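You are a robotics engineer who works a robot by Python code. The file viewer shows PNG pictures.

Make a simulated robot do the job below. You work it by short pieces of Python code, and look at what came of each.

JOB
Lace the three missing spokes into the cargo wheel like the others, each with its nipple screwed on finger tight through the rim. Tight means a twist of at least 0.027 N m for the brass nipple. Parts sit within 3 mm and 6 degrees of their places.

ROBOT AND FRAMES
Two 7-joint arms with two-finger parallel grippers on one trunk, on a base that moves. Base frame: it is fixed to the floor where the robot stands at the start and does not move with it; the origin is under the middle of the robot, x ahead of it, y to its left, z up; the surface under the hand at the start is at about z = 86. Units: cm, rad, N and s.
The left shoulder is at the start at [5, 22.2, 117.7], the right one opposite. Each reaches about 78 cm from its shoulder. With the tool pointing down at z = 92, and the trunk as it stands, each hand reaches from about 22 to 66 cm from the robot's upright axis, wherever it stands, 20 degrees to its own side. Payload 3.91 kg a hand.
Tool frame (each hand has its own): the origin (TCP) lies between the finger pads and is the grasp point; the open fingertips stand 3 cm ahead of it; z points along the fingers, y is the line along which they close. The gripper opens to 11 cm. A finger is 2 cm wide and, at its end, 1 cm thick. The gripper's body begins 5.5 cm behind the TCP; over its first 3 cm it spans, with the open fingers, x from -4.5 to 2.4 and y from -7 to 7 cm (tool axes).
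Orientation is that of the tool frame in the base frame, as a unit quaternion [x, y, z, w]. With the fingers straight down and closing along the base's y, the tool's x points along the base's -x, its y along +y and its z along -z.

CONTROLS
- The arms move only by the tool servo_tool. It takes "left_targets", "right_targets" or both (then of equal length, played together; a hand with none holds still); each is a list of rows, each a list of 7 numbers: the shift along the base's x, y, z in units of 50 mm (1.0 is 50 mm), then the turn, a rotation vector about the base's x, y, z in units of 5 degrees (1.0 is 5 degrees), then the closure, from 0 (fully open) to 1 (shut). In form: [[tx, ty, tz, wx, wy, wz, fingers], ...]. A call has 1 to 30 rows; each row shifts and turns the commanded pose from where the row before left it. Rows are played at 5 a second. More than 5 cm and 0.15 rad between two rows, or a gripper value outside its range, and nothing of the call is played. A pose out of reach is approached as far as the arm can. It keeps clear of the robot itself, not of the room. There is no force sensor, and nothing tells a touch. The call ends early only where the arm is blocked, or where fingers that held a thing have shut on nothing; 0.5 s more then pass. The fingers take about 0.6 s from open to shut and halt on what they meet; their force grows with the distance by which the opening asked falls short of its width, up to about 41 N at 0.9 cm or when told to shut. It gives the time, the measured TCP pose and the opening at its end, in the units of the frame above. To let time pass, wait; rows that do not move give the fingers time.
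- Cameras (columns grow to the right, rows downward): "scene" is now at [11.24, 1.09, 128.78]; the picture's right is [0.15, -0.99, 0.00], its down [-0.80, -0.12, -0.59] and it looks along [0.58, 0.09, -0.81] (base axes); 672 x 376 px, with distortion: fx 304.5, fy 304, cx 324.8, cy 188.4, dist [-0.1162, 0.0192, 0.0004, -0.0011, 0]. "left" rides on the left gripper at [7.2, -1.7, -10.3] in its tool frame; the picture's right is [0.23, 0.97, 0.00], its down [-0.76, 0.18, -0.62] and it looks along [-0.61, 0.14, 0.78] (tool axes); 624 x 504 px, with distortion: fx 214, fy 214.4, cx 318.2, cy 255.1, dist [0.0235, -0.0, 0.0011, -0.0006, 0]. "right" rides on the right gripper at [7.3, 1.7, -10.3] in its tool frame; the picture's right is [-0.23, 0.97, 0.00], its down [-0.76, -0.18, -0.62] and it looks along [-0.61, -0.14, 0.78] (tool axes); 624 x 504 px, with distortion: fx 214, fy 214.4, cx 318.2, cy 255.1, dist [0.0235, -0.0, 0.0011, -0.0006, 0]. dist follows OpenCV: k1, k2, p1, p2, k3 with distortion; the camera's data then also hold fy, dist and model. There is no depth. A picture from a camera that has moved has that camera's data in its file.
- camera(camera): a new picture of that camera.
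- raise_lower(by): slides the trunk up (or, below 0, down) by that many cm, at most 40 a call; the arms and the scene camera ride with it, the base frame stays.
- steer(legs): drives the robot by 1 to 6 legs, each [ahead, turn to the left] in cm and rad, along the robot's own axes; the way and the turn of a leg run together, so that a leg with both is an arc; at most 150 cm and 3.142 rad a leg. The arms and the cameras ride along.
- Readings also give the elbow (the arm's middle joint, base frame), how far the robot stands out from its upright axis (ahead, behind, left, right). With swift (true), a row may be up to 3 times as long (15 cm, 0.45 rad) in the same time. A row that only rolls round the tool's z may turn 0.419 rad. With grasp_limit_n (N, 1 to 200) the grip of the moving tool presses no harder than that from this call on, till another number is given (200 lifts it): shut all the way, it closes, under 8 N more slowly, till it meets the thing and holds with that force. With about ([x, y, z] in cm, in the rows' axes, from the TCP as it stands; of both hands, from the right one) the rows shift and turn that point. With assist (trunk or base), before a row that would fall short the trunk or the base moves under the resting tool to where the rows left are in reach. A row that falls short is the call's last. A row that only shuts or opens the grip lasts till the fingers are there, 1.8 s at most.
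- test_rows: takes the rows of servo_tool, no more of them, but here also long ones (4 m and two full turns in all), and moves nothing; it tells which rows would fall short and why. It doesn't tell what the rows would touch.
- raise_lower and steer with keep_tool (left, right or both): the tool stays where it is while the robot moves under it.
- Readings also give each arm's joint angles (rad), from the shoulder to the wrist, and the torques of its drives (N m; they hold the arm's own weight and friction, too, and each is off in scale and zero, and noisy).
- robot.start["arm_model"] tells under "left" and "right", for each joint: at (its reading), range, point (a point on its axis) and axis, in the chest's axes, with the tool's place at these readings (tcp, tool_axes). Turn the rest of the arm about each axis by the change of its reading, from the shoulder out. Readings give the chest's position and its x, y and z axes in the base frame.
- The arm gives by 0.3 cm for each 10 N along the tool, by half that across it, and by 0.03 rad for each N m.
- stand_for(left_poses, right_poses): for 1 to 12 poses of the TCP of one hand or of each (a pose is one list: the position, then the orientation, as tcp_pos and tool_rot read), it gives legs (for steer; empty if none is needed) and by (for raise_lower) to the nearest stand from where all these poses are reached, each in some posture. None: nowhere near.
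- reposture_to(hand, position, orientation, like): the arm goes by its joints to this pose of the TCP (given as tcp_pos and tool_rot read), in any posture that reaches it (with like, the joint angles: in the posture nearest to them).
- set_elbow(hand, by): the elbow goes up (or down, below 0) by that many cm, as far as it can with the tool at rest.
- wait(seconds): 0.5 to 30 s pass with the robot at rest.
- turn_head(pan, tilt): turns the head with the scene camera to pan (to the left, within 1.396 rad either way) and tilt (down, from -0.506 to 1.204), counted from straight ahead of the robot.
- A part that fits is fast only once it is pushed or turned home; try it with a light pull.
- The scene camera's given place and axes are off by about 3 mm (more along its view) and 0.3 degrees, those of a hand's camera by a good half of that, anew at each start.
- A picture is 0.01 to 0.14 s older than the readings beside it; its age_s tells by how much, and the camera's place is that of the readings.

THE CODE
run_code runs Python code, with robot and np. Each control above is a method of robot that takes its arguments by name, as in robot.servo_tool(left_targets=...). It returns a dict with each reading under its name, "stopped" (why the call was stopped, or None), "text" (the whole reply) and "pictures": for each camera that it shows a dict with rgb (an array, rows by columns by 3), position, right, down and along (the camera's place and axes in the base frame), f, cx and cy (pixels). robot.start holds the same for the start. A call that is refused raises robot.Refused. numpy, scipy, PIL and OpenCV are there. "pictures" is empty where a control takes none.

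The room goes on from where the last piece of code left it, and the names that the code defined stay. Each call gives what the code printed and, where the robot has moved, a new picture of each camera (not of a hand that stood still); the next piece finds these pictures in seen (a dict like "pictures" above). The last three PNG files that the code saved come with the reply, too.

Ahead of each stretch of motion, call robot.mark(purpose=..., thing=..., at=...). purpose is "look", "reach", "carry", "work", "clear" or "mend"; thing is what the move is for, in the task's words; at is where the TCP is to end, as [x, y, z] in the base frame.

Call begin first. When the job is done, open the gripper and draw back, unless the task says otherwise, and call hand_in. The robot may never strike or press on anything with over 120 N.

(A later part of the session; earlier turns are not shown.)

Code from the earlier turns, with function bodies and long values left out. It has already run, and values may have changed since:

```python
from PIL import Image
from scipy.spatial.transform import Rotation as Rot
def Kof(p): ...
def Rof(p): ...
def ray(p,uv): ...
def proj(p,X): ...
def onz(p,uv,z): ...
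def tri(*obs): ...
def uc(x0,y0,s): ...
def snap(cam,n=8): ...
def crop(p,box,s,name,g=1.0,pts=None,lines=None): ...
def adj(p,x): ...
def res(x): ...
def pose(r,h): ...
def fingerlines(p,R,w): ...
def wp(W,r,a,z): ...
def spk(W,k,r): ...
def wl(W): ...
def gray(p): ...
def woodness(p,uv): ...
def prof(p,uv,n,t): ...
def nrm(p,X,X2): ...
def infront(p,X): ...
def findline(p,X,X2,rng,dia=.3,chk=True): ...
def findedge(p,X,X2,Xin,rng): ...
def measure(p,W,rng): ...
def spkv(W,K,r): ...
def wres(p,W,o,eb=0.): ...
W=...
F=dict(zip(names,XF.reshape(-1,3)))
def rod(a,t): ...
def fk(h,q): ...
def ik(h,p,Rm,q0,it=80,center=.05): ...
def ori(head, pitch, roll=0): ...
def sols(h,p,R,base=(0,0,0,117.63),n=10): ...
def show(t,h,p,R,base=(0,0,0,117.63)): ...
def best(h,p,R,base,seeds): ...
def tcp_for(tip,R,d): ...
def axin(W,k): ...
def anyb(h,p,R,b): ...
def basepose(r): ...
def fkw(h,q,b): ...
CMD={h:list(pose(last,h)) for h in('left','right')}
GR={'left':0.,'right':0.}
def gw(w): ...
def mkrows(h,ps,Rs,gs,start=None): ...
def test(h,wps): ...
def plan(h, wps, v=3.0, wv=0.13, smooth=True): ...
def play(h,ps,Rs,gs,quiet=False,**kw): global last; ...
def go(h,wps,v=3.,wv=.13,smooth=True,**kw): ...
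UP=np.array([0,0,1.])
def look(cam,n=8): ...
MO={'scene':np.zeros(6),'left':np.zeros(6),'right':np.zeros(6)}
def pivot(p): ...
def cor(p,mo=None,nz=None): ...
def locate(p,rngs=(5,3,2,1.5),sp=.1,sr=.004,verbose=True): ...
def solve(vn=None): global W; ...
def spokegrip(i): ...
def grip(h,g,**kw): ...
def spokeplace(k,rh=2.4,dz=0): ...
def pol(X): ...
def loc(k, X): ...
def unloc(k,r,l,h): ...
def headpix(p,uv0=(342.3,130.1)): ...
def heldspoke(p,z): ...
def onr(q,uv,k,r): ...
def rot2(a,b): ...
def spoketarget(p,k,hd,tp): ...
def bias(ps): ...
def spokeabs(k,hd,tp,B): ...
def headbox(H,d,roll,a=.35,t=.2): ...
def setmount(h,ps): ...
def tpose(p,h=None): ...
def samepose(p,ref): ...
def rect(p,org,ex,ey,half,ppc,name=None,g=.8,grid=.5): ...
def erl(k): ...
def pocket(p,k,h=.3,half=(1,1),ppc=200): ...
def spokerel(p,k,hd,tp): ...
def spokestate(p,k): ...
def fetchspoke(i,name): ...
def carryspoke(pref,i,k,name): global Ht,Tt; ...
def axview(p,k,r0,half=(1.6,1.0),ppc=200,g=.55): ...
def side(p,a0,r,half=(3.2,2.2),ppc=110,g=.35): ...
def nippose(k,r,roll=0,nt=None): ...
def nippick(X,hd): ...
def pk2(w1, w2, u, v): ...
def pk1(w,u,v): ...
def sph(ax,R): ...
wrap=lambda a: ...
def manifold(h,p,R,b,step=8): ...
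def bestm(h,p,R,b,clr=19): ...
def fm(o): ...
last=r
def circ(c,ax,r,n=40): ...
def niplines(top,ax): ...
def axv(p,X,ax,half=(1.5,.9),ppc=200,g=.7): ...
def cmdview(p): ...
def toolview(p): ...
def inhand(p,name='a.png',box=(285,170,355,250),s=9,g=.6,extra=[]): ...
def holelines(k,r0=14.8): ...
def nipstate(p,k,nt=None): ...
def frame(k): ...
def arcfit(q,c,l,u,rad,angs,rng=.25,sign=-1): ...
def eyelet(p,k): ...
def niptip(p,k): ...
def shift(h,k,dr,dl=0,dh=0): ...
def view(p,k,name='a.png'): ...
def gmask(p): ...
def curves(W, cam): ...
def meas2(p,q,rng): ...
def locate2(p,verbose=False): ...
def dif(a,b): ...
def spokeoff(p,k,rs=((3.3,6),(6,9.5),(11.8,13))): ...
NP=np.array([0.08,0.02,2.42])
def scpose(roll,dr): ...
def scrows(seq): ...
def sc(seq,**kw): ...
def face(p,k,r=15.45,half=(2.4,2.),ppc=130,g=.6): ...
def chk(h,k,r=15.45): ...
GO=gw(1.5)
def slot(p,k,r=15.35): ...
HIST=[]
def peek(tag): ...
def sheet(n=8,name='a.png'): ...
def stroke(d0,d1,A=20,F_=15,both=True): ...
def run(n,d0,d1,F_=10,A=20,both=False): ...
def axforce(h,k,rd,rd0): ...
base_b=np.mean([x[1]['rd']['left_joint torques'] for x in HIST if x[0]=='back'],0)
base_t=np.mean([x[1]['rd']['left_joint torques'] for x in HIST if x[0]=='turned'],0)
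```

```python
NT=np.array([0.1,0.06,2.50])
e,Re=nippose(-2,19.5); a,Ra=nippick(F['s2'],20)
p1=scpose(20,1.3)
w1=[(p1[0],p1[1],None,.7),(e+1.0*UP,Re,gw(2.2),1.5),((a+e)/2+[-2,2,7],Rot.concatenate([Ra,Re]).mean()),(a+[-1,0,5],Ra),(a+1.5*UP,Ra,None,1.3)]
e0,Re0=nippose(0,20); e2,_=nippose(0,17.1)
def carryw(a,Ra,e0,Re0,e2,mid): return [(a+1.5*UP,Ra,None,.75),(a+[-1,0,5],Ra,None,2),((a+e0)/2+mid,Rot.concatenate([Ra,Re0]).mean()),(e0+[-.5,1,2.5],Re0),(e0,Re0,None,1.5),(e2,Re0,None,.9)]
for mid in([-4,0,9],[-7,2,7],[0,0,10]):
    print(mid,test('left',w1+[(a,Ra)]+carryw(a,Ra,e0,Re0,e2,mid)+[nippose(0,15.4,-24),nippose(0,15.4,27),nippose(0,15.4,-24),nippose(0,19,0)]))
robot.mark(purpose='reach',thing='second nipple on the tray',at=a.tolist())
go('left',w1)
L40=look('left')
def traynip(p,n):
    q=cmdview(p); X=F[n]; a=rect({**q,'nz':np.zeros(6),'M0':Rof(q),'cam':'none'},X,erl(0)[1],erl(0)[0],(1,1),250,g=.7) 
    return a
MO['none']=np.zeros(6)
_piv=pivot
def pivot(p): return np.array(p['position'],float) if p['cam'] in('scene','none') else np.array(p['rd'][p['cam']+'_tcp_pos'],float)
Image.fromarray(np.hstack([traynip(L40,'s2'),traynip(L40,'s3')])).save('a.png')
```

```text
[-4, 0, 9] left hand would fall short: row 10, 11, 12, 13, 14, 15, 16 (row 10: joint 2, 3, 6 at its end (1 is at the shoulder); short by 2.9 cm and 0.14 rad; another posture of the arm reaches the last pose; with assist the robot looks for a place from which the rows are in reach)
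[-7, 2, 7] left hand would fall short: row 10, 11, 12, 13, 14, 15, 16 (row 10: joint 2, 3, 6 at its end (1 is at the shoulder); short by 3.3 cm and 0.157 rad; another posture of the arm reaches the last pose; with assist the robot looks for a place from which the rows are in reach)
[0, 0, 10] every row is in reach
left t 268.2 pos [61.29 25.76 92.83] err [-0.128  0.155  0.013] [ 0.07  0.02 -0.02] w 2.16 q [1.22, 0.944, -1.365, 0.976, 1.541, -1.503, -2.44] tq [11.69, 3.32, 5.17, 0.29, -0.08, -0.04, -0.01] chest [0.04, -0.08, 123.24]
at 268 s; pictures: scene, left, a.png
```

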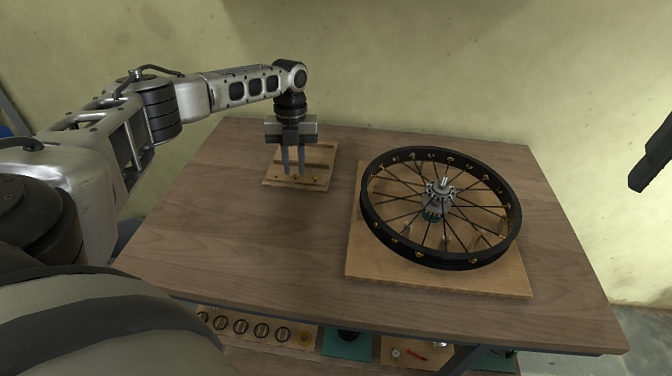

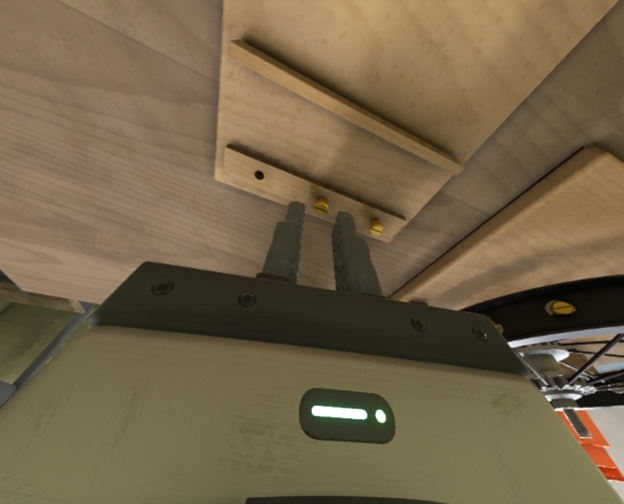

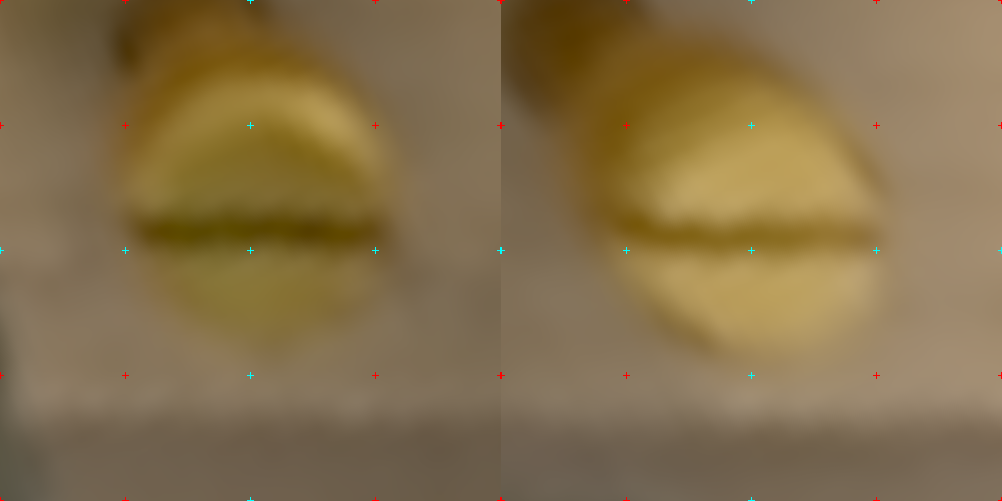

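```python
c,Rc=CMD['left']; a=c-1.58*UP+np.array([.05,-.0,0])
go('left',[(a,Rc,gw(2.0),.6)])
L41=look('left'); inhand(L41,'b.png')
def testrows(h,w,extra=[]):
    ps,Rs,gs=plan(h,w); I=np.unique(np.linspace(0,len(ps)-1,30-len(extra)).round().astype(int))
    return test(h,[(ps[i],Rs[i]) for i in I]+extra)
ex=[nippose(0,15.4,0),nippose(0,15.4,27),nippose(0,15.4,-24),nippose(0,15.4,27),nippose(0,19,0)]
for mid in([0,0,10],[0,0,7],[3,-3,10],[-3,5,5],[-5,8,4],[2,4,8]):
    print(mid,testrows('left',carryw(a,Rc,e0,Re0,e2,mid),ex)[:130])
b=basepose(last)
for o in manifold('left',*nippose(0,16),b,10):
    if o[2][1]<1.5 and o[2][5]<0: print(fm(o))
```

```text
left t 269.5 pos [61.61 25.68 91.29] err [0.142 0.075 0.053] [ 0.07  0.02 -0.02] w 2.16 q [1.19, 0.918, -1.363, 0.93, 1.538, -1.471, -2.464] tq [11.82, 3.5, 4.89, 0.08, 0.04, 0.01, -0.03] chest [0.03, -0.08, 123.24]
[0, 0, 10] every row is in reach
[0, 0, 7] every row is in reach
[3, -3, 10] every row is in reach
[-3, 5, 5] every row is in reach
[-5, 8, 4] every row is in reach
[2, 4, 8] every row is in reach
0.04 clr10 q[-0.2 -0.4 -0.5  1.5 -2.  -1.  -1.5] el[ 5.  9. 96.]
0.13 clr12 q[-0.1 -0.3 -0.7  1.5 -1.9 -1.2 -1.6] el[ 7. 11. 95.]
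0.22 clr15 q[-0.  -0.2 -0.8  1.5 -1.7 -1.3 -1.6] el[10. 13. 94.]
0.30 clr17 q[ 0.  -0.1 -0.9  1.5 -1.6 -1.4 -1.6] el[13. 14. 94.]
0.37 clr19 q[ 0.1 -0.  -1.   1.5 -1.5 -1.5 -1.6] el[16. 15. 94.]
0.37 clr21 q[ 0.2  0.  -1.1  1.5 -1.3 -1.6 -1.6] el[19. 16. 95.]
0.25 clr23 q[ 0.4  0.1 -1.3  1.5 -1.2 -1.8 -1.5] el[22. 16. 95.]
0.14 clr24 q[ 0.5  0.1 -1.4  1.5 -1.1 -1.9 -1.5] el[25. 15. 97.]
0.04 clr25 q[ 0.6  0.1 -1.5  1.5 -0.9 -2.  -1.4] el[28. 15. 98.]
at 270 s; pictures: scene, left, b.png
```

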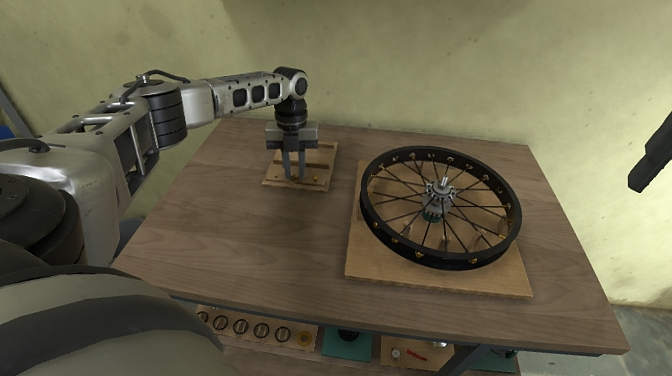

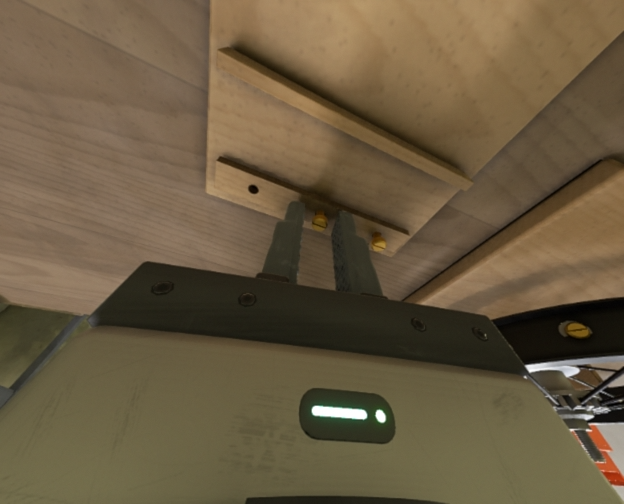

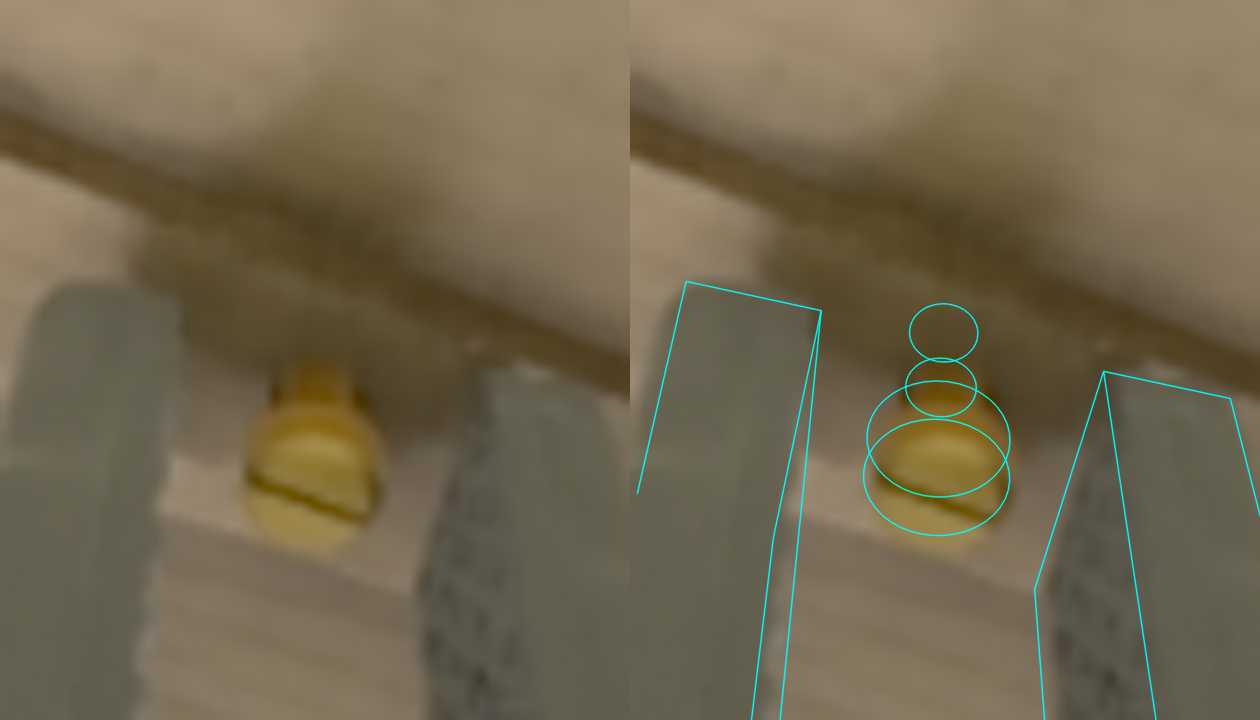

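```python
c,Rc=CMD['left']; c2=c+Rc.apply([-.11,0,0]); c2[2]=c[2]+.02
play('left',[c2,c2],[Rc,Rc],[GR['left'],1.],grasp_limit_n=15)
L42=look('left'); inhand(L42,'b.png');
```

```text
left t 270.8 pos [61.33 25.74 91.33] err [-0.036  0.172  0.073] [-0.02 -0.11 -0.01] w 0.98 q [1.19, 0.925, -1.361, 0.946, 1.538, -1.471, -2.454] tq [11.8, 4.17, 5.19, -0.1, 0.01, -0.03, 0.05] chest [0.03, -0.08, 123.24]
at 271 s; pictures: scene, left, b.png
```

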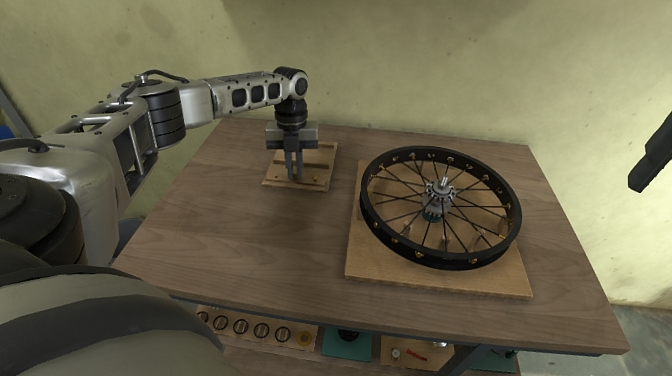

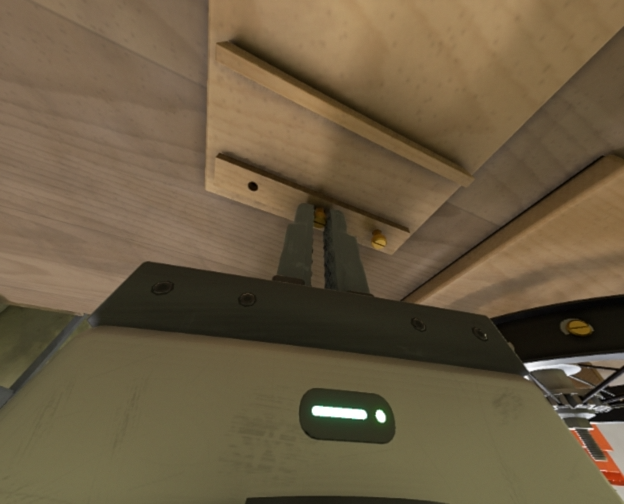

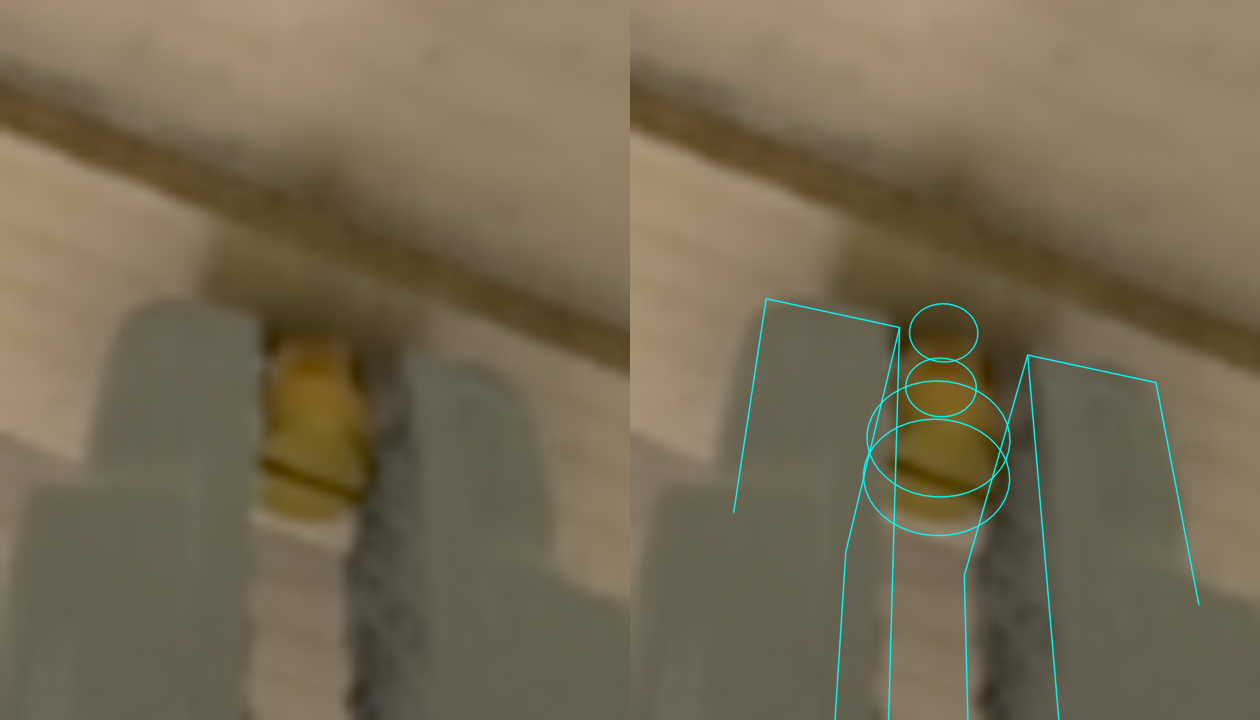

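```python
HP=np.array([[x,y,3] for x in(-1,1) for y in(-1.8,1.8)]+[[.4,0,4.45]]+[[x,y,z] for x in(-2.4,2.4) for y in(-6,6) for z in(-5.5,-11)]+[[-4.5,y,z] for y in(-1.8,1.8) for z in(-5.5,-9)]+[[9,0,-9]])
def clear(h,w):
    ps,Rs,gs=plan(h,w); o=[]
    for p,R in zip(ps,Rs):
        X=p+R.apply(HP); r=np.hypot(X[:,0]-W['cx'],X[:,1]-W['cy']); o.append(np.hypot(np.maximum(r-15.8,0),np.maximum(X[:,2]-95,0)).min())
    return np.round(o,1)
a,Ra=CMD['left']; e2,_=nippose(0,17.35)
w=carryw(a,Ra,e0,Re0,e2,[-6,6,6]); res_=testrows('left',w,ex); cl=clear('left',w); print(res_,cl)
assert res_.startswith('every') and cl[:-6].min()>1.8
robot.mark(purpose='carry',thing='second nipple to the middle rim hole',at=nippose(0,15.4)[0].tolist())
go('left',w)
L43=look('left'); locate2(L43,True); nipstate(L43,0); print('eyelet',eyelet(L43,0),'tip',niptip(L43,0)); view(L43,0);
```

```text
every row is in reach [10.6 10.7 11.  11.6 11.6 11.   9.9  9.2  8.9  8.3  7.7  6.9  5.8  4.4  3.2  2.4  1.9  1.4  1.4  1.8  2.2  2.4  2.   1.4  0.5  0.   0. ]
Traceback (most recent call last):
  File "code76", line 10, in <module>
    assert res_.startswith('every') and cl[:-6].min()>1.8
           ^^^^^^^^^^^^^^^^^^^^^^^^^^^^^^^^^^^^^^^^^^^^^^
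AssertionError
at 271 s; pictures: scene
```

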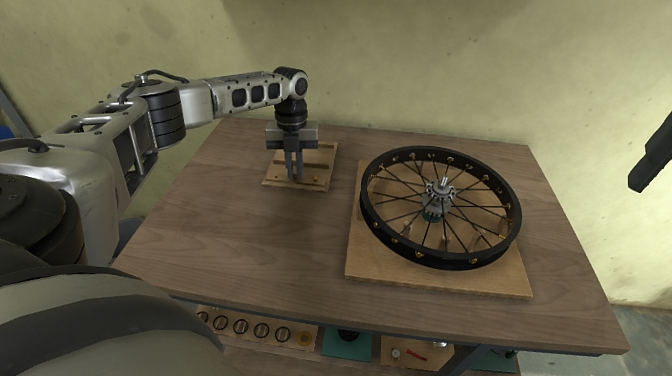

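```python
for mid in([-7,7,7],[-6,6,8.5],[-8,8,6],[0,0,10]):
    w=carryw(a,Ra,e0,Re0,e2,mid); w[3]=(e0+[-1,1,3],Re0); res_=testrows('left',w,ex); cl=clear('left',w); print(mid,res_,cl)
    if res_.startswith('every') and cl[:-6].min()>2: break
else: raise Exception('none')
robot.mark(purpose='carry',thing='second nipple to the middle rim hole',at=nippose(0,15.4)[0].tolist())
go('left',w)
L43=look('left'); locate2(L43,True); nipstate(L43,0); print('eyelet',eyelet(L43,0),'tip',niptip(L43,0)); view(L43,0);
```

```text
[-7, 7, 7] every row is in reach [10.6 10.7 11.  11.6 11.7 11.3 10.5 10.   9.8  9.6  9.1  8.9  8.3  7.3  5.8  4.5  3.6  2.8  2.2  2.1  2.4  2.7  2.8  2.5  2.   1.4  0.5  0.   0. ]
left t 278.2 pos [40.15 -9.9  92.62] err [ 0.001  0.108 -0.043] [-0.1   0.24 -0.01] w 0.97 q [0.262, 0.028, -1.197, 1.499, -1.314, -1.705, -1.569] tq [6.18, -3.83, 1.53, 4.44, -1.02, 0.06, -0.02] chest [-0.05, 0.03, 123.23]
[ 0.027 -0.086 -0.25   0.    -0.001 -0.   ] [('rizt', 25, 0.01), ('rozt', 138, 0.02), ('lip', 50, -0.18), ('rozb', 58, 0.15), ('eye', 6, 0.48), ('eye', 5, 0.64)]
top/tip [17.215 -0.005 -0.193 15.236 -0.016 -0.192] dev [-0.135 -0.005 -0.193]
eyelet [-0.002  0.057  0.783] tip [0.073 0.087 0.212]
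at 278 s; pictures: scene, left, a.png
```

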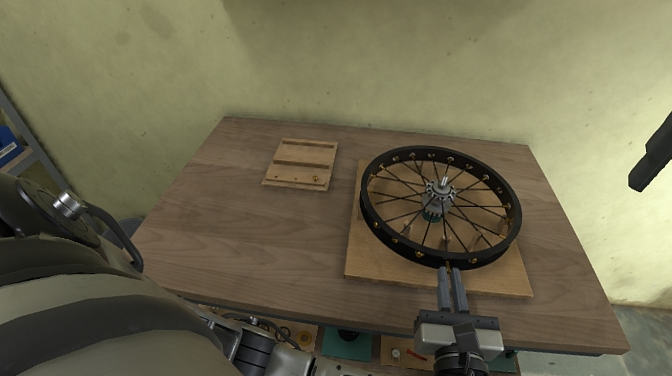

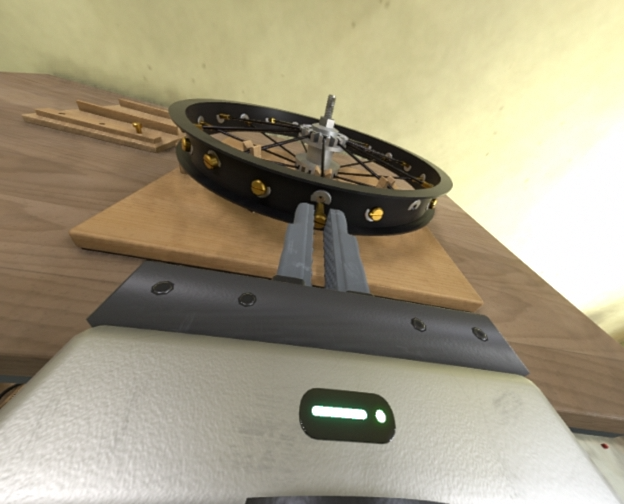

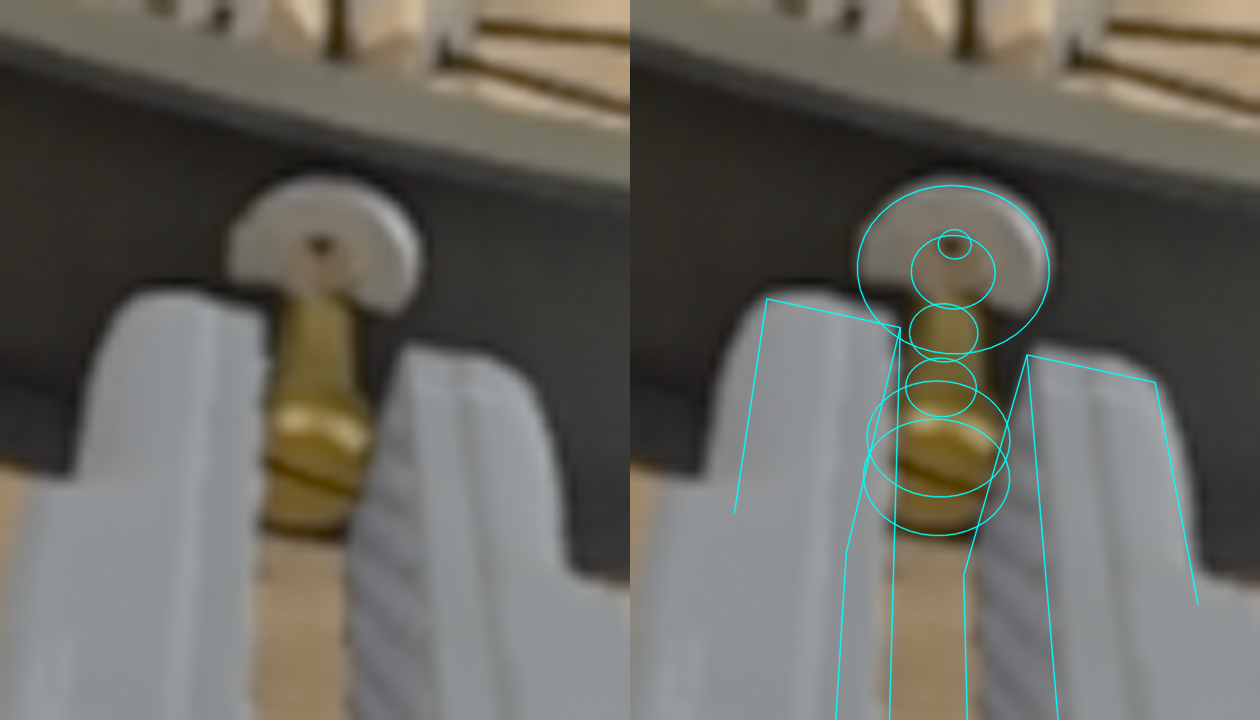

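```python
Rn=CMD['left'][1]
go('left',[(shift('left',0,-.3,0,.15),Rn,None,.12)],smooth=False)
L44=look('left'); locate2(L44); nipstate(L44,0); print('eyelet',eyelet(L44,0)); view(L44,0);
```

```text
left t 279.0 pos [40.55 -9.95 92.9 ] err [0.105 0.006 0.043] [-0.1   0.24  0.15] w 0.97 q [0.265, 0.03, -1.194, 1.504, -1.311, -1.702, -1.576] tq [6.53, -4.58, 2.04, 5.02, -0.99, 0.02, -0.03] chest [-0.05, 0.03, 123.23]
top/tip [16.985  0.029 -0.011 15.007  0.019 -0.01 ] dev [-0.065  0.029 -0.161]
eyelet [-0.011  0.06   0.791]
at 279 s; pictures: scene, left, a.png
```

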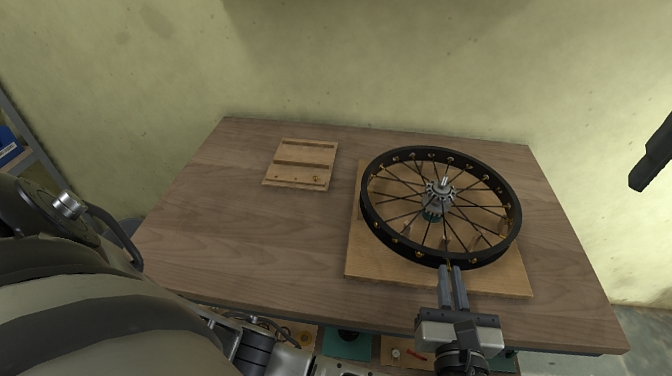

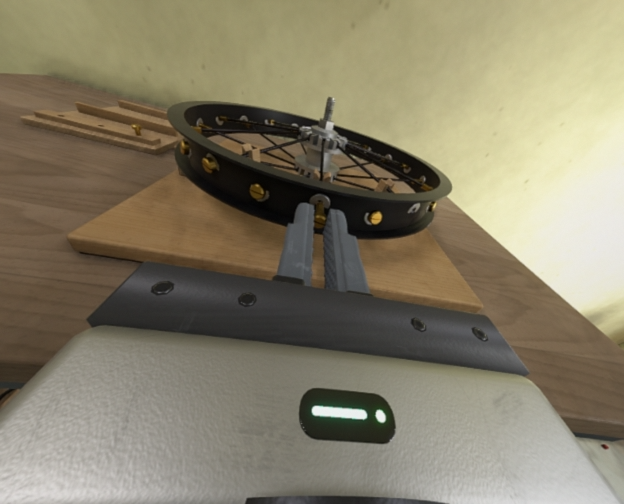

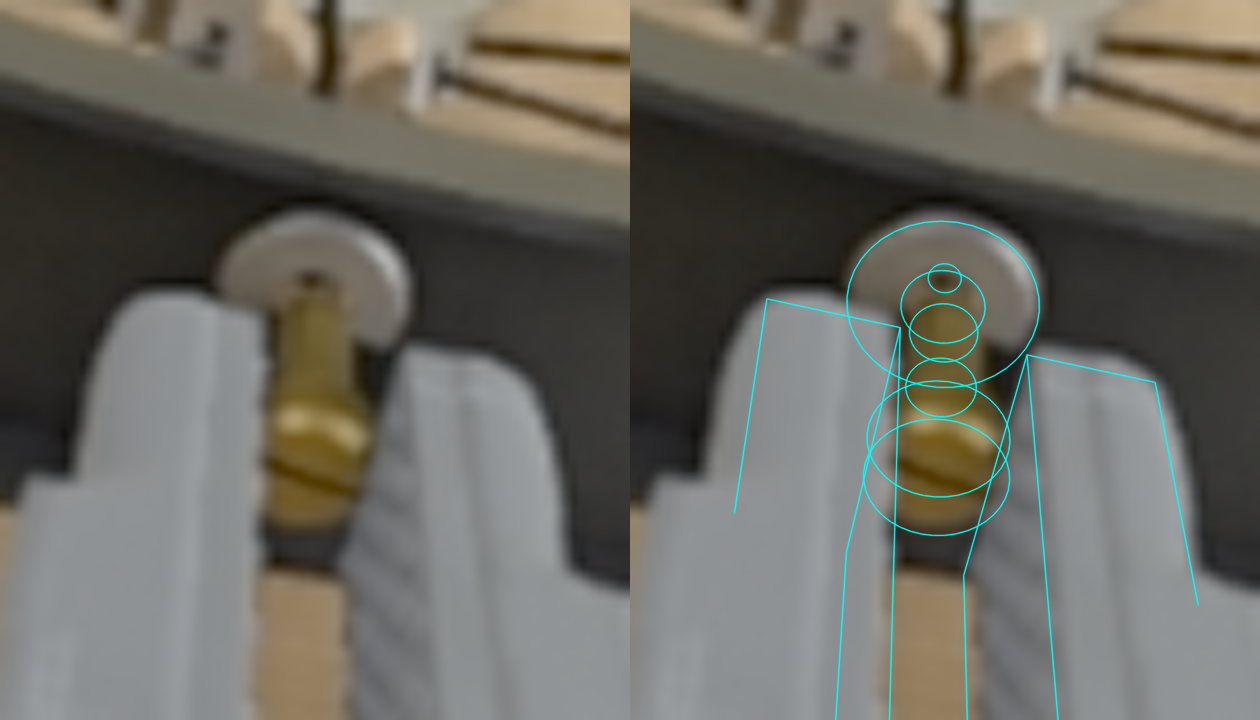

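```python
go('left',[(shift('left',0,-.12,-.04,0),Rn,None,.13),(shift('left',0,-.95,-.04,-.01),Rn,None,.15)],smooth=False)
L45=look('left'); locate2(L45); nipstate(L45,0); view(L45,0); print(spokeoff(L44,0),spokeoff(L45,0))
```

```text
left t 280.7 pos [41.41 -9.79 93.07] err [ 0.037 -0.038  0.083] [-0.03  0.32  0.24] w 0.97 q [0.278, 0.037, -1.178, 1.508, -1.295, -1.686, -1.581] tq [8.37, -4.91, 2.47, 4.71, -1.58, 0.25, 0.02] chest [-0.05, 0.04, 123.23]
top/tip [16.054  0.037  0.058 14.075  0.026  0.053] dev [-0.046  0.077 -0.082]
([0.29, 0.27, None], 'px per cm lat/up', -9.5, -1.8) ([0.28, -0.07, None], 'px per cm lat/up', -9.8, -1.8)
at 281 s; pictures: scene, left, a.png
```

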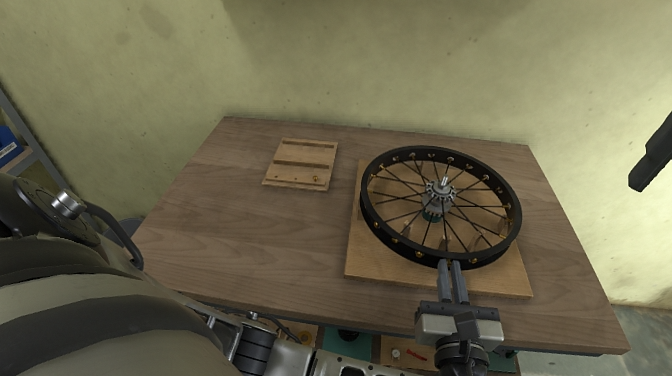

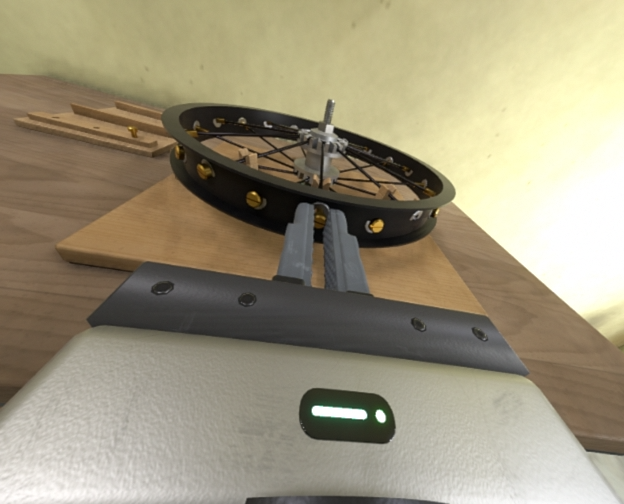

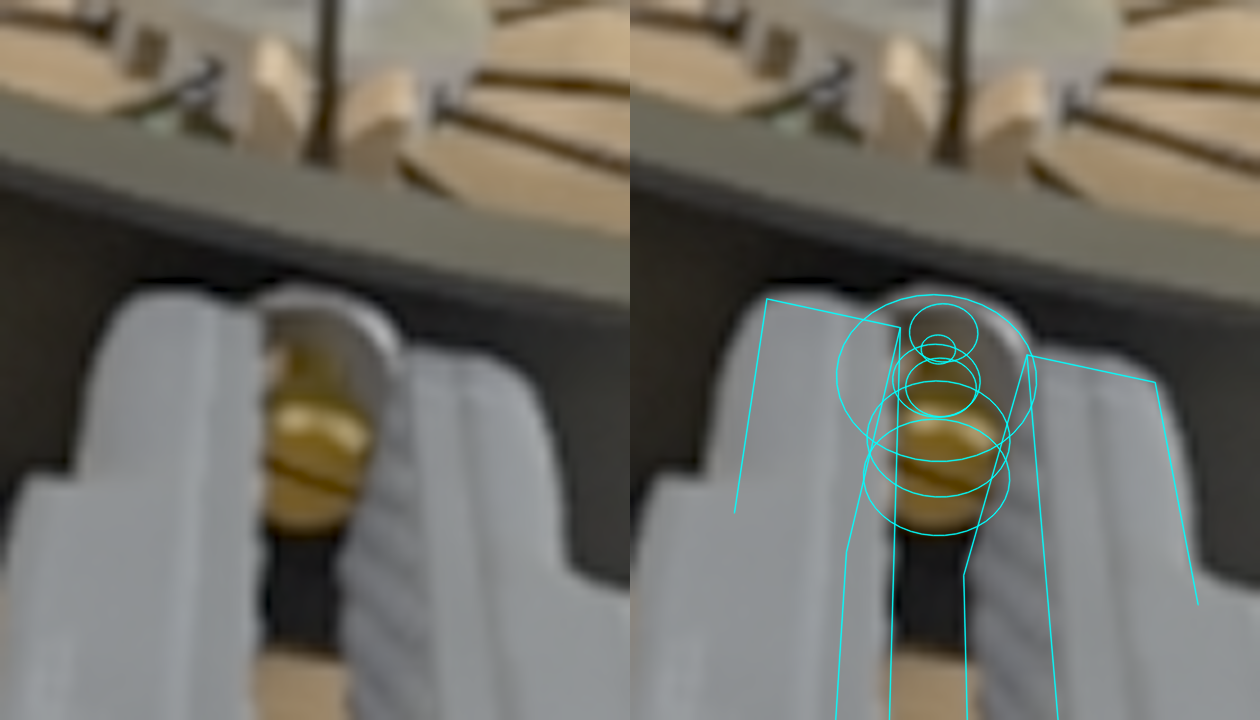

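```python
b0=np.mean([x['rd']['left_joint torques'] for x in(L43,L44)],0)
go('left',[(shift('left',0,-.1,-.03,-.07),Rn,None,.14),(shift('left',0,-.66,-.03,-.07),Rn,None,.13)],smooth=False)
L46=look('left'); locate2(L46); nipstate(L46,0); view(L46,0); print(spokeoff(L46,0),axforce('left',0,last,b0),slot(L46,0))
```

```text
left t 282.1 pos [41.96 -9.56 93.1 ] err [-0.058  0.048  0.085] [-0.19  0.31  0.24] w 0.97 q [0.284, 0.045, -1.169, 1.506, -1.29, -1.674, -1.576] tq [7.23, -3.0, 2.39, 4.58, -1.01, 0.07, -0.06] chest [-0.06, 0.03, 123.23]
top/tip [15.405 -0.03  -0.008 13.427 -0.038 -0.006] dev [-0.035  0.04  -0.078]
([0.46, 0.5, None], 'px per cm lat/up', -10.0, -2.0) [ 2.803  0.107 -0.402] (10, 0.38, 15.3)
at 282 s; pictures: scene, left, a.png
```

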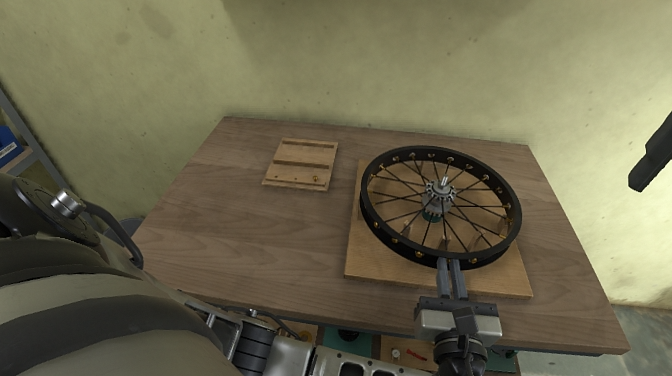

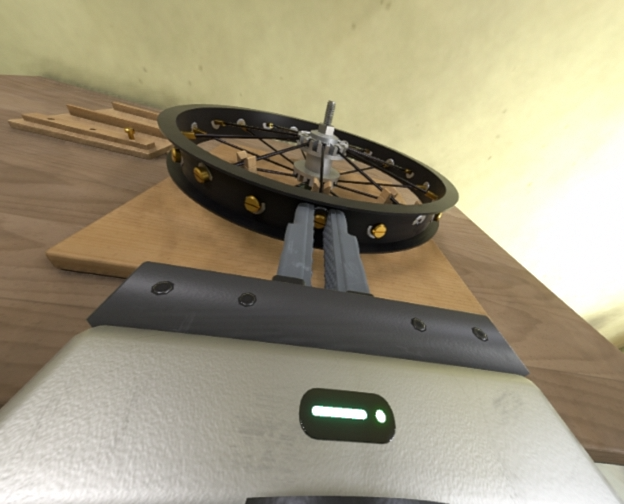

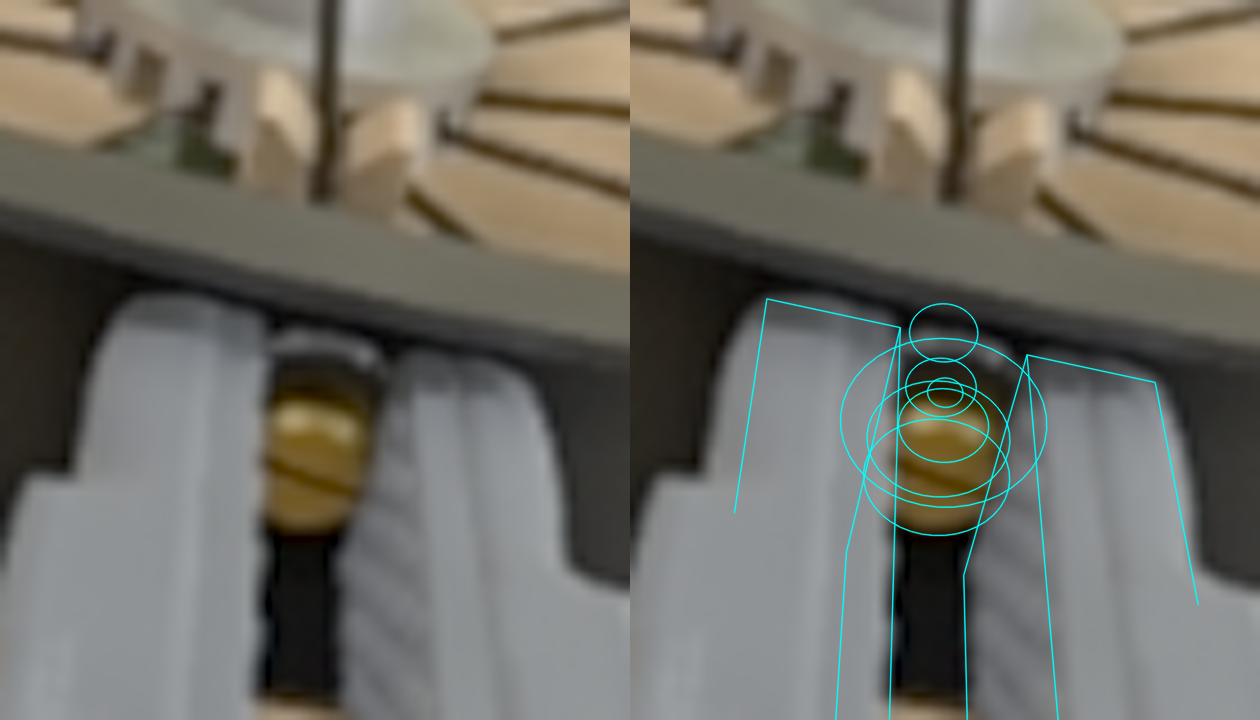

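```python
HIST1=HIST; HIST=[]
SC=dict(h='left',k=0,P=CMD['left'][0]+Rn.apply(NP),R=Rn,roll=0.,dr=0.)
robot.mark(purpose='work',thing='screw the second nipple onto its spoke',at=CMD['left'][0].tolist())
sc([(24,0,1.,4)],quiet=True); peek('turned'); print(axforce('left',0,last,b0))
def backseq(d0,d1): return [(22,d1,GO,1),(19,d1,GO,1),(-21,d0,GO,5)]
sc(backseq(.0,0),quiet=True); peek('back'); print(axforce('left',0,last,b0))
for i in range(2):
    sc([(-21,.0,1.,1),(24,-.02,1.,6)],quiet=True,grasp_limit_n=13); peek('turned'); print(axforce('left',0,last,b0))
    sc(backseq(.0,-.02),quiet=True); peek('back'); print(axforce('left',0,last,b0))
sheet(6)
```

```text
turned t 283.5 w 0.97 slot,score,r (34, 0.37, 15.36) tool [15.39 -0.04 -0.05] tq [-0.99, -0.05, -0.05]
[ 2.998 -0.352 -0.344]
back t 285.3 w 1.45 slot,score,r (24, 0.4, 15.35) tool [15.35 -0.02 -0.04] tq [-1.16, -0.05, 0.02]
[-0.113 -0.598  0.431]
turned t 287.5 w 1.0 slot,score,r (69, 0.39, 15.31) tool [15.37 -0.03  0.04] tq [-0.97, -0.01, -0.01]
[ 2.846 -0.315 -0.652]
back t 289.3 w 1.5 slot,score,r (65, 0.14, 15.37) tool [15.31  0.    0.04] tq [-1.05, -0.11, -0.07]
[-0.057 -0.855 -0.185]
turned t 291.5 w 0.98 slot,score,r (104, 0.07, 15.47) tool [15.38 -0.07  0.01] tq [-0.84, -0.5, -0.05]
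[ 2.643 -2.475 -0.924]
back t 293.2 w 1.53 slot,score,r (107, 0.4, 15.4) tool [15.3  -0.    0.04] tq [-0.84, -0.24, 0.0]
[ 1.598 -1.491 -1.479]
at 293 s; pictures: scene, left, a.png
```

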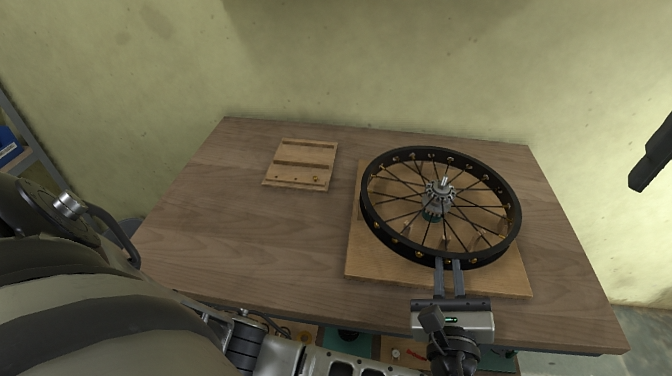

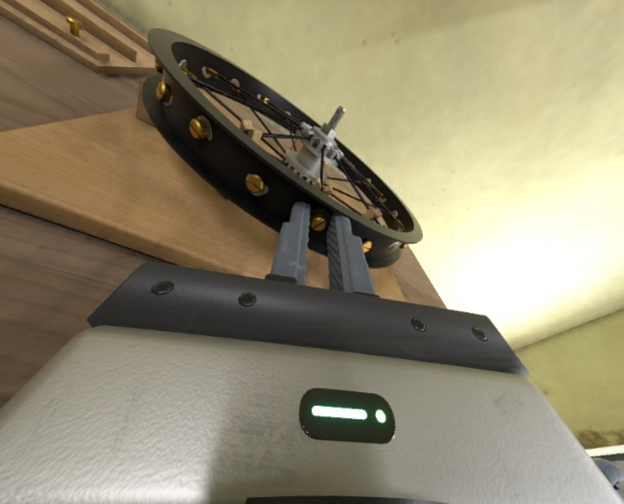

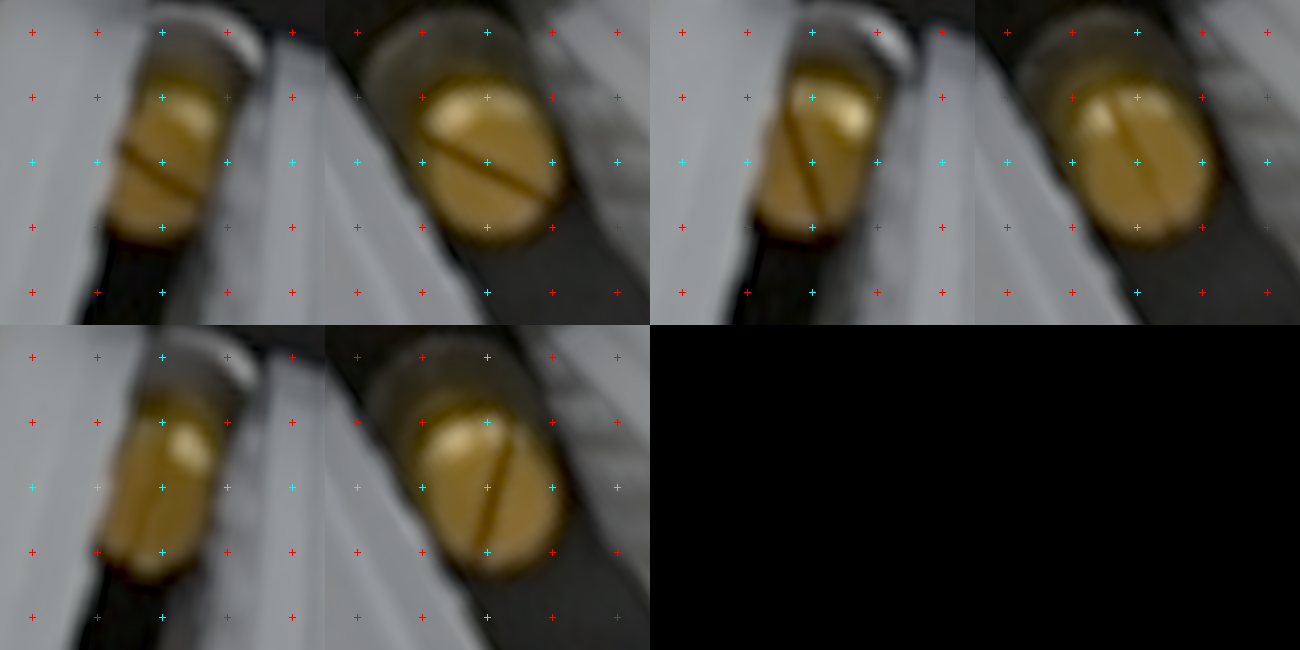

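```python
SC['P']=SC['P']+.03*erl(0)[1]
def strokeseq(d0,d1): return [(-21,SC_d0[0],1.,1),(24,d1,1.,6)]+backseq(d0,d1)
def strokes(n,d0,d1,F_=13):
    seq=[]; d=SC['dr']
    for i in range(n):
        seq+=[(-21,d,1.,1),(24,d1,1.,6)]+backseq(d0,d1); d=d0
    r=sc(seq,quiet=True,grasp_limit_n=F_); assert not r['stopped']
    a0=HIST[-1][2]; peek('back'); a1=HIST[-1][2]; g=(a1[0]-a0[0]+30)%180-30; print('    gain',g,'force',axforce(SC['h'],SC['k'],last,b0).round(1)); return g
strokes(1,.07,.02); strokes(2,.07,.02)
sc([(-21,.07,1.,1),(24,.02,1.,6)],quiet=True); peek('turned'); print(axforce('left',0,last,b0))
sc([(22,.36,1.,3)],quiet=True); peek('pulled'); print(axforce('left',0,last,b0)); sheet(4)
```

```text
back t 296.6 w 1.47 slot,score,r (138, 0.36, 15.4) tool [15.4   0.09  0.01] tq [-0.96, 0.02, 0.04]
    gain 31 force [ 0.2 -0.1 -0.3]
back t 303.6 w 1.48 slot,score,r (21, 0.39, 15.39) tool [15.43 -0.04 -0.03] tq [-1.11, -0.12, -0.01]
    gain 63 force [ 0.  -0.8  0.2]
turned t 305.6 w 0.99 slot,score,r (65, 0.4, 15.37) tool [15.38 -0.08 -0.02] tq [-1.04, -0.59, -0.01]
[ 2.952 -2.963 -0.284]
pulled t 306.4 w 0.99 slot,score,r (65, 0.18, 15.47) tool [15.45 -0.09 -0.03] tq [-1.19, -0.56, 0.03]
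[-3.063 -2.667  1.042]
at 306 s; pictures: scene, left, a.png
```

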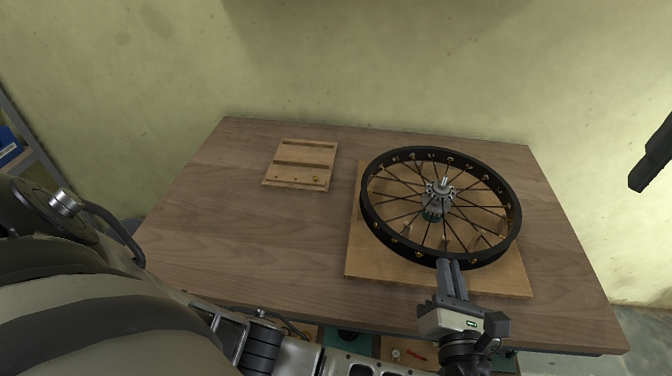

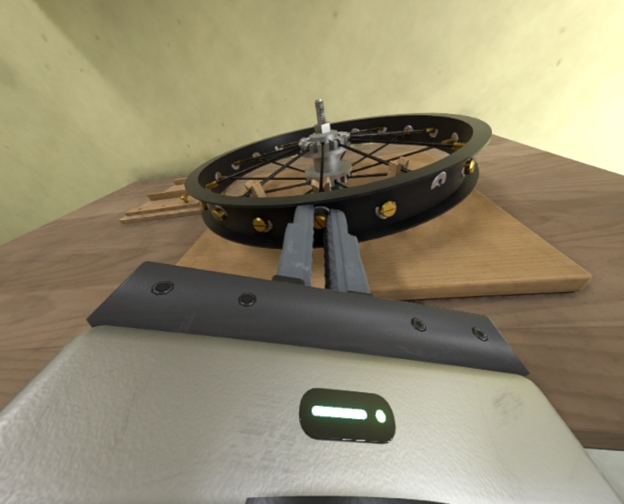

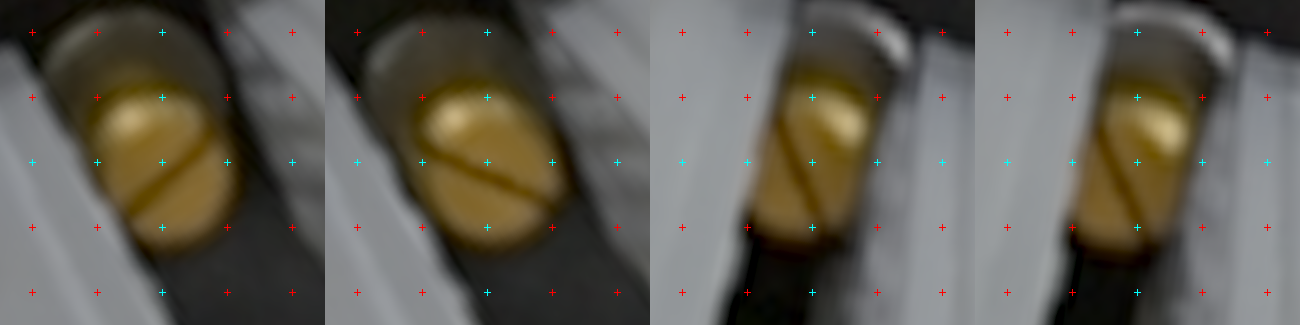

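```python
SC['P']=SC['P']+.05*erl(0)[1]-.025*UP
sc([(22,.5,1.,2)],quiet=True); peek('pulled'); print(axforce('left',0,last,b0)); sheet(4)
```

```text
pulled t 306.9 w 0.99 slot,score,r (81, 0.06, 15.52) tool [15.45 -0.11 -0.07] tq [-0.86, -0.68, 0.04]
[-6.47  -2.867  0.051]
at 307 s; pictures: scene, a.png
```

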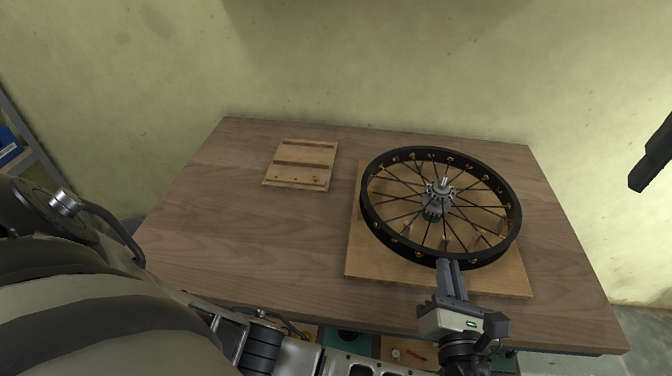

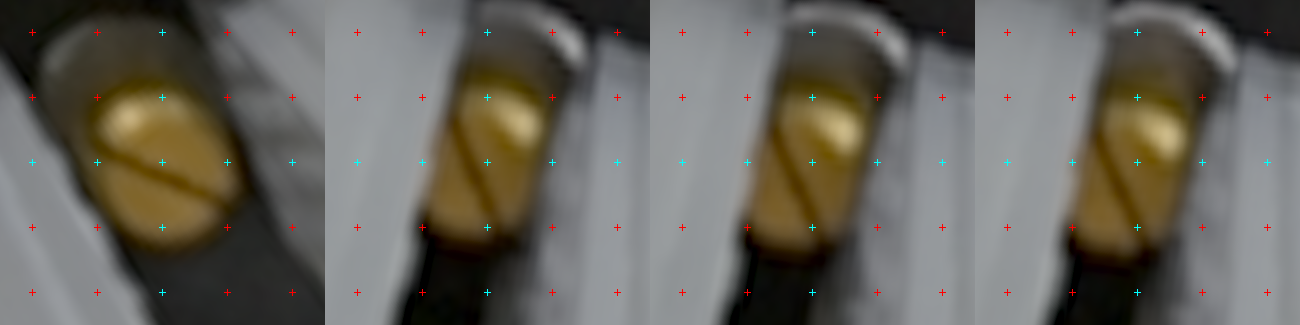

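```python
sc([(24,.06,1.,2)]+backseq(.06,.06),quiet=True); peek('back')
tot=(HIST[-1][2][0]-21)%180+191
for i in range(8):
    g=strokes(2,.06,.05); tot+=g
    if g<40 and min(HIST[-1][2][1],HIST[-2][2][1])>.12: break
print(tot); sheet(8)
```

```text
back t 309.2 w 1.53 slot,score,r (70, 0.16, 15.41) tool [15.35 -0.04 -0.06] tq [-0.99, -0.09, -0.02]
back t 316.1 w 1.53 slot,score,r (146, 0.31, 15.42) tool [15.36 -0.1  -0.12] tq [-1.1, -0.02, -0.05]
    gain 76 force [ 0.2 -0.4  0.1]
back t 322.9 w 1.49 slot,score,r (26, 0.4, 15.39) tool [15.36 -0.1  -0.14] tq [-1.12, -0.18, 0.01]
    gain 60 force [ 2.4 -1.2 -0.3]
back t 329.9 w 1.4 slot,score,r (87, 0.35, 15.36) tool [15.37 -0.13 -0.18] tq [-1.23, -0.35, 0.01]
    gain 61 force [ 2.5 -1.8  0.3]
back t 336.9 w 1.5 slot,score,r (153, 0.38, 15.34) tool [15.37 -0.16 -0.18] tq [-1.24, -0.21, -0.01]
    gain 66 force [ 2.2 -1.3  0.4]
back t 344.0 w 1.49 slot,score,r (23, 0.4, 15.36) tool [15.37 -0.17 -0.17] tq [-1.18, -0.21, -0.04]
    gain 50 force [ 2.9 -1.2  0.2]
back t 351.0 w 1.52 slot,score,r (84, 0.28, 15.34) tool [15.37 -0.21 -0.17] tq [-1.18, -0.79, 0.03]
    gain 61 force [ 4.4 -3.8 -0.3]
back t 358.2 w 1.53 slot,score,r (131, 0.4, 15.31) tool [15.37 -0.19 -0.2 ] tq [-1.44, -0.88, 0.05]
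    gain 47 force [ 3.5 -4.3  1.1]
back t 365.3 w 1.52 slot,score,r (116, 0.39, 15.28) tool [15.37 -0.22 -0.18] tq [-1.29, -0.85, 0.05]
    gain -15 force [ 4.1 -4.1  0.4]
646
at 365 s; pictures: scene, left, a.png
```

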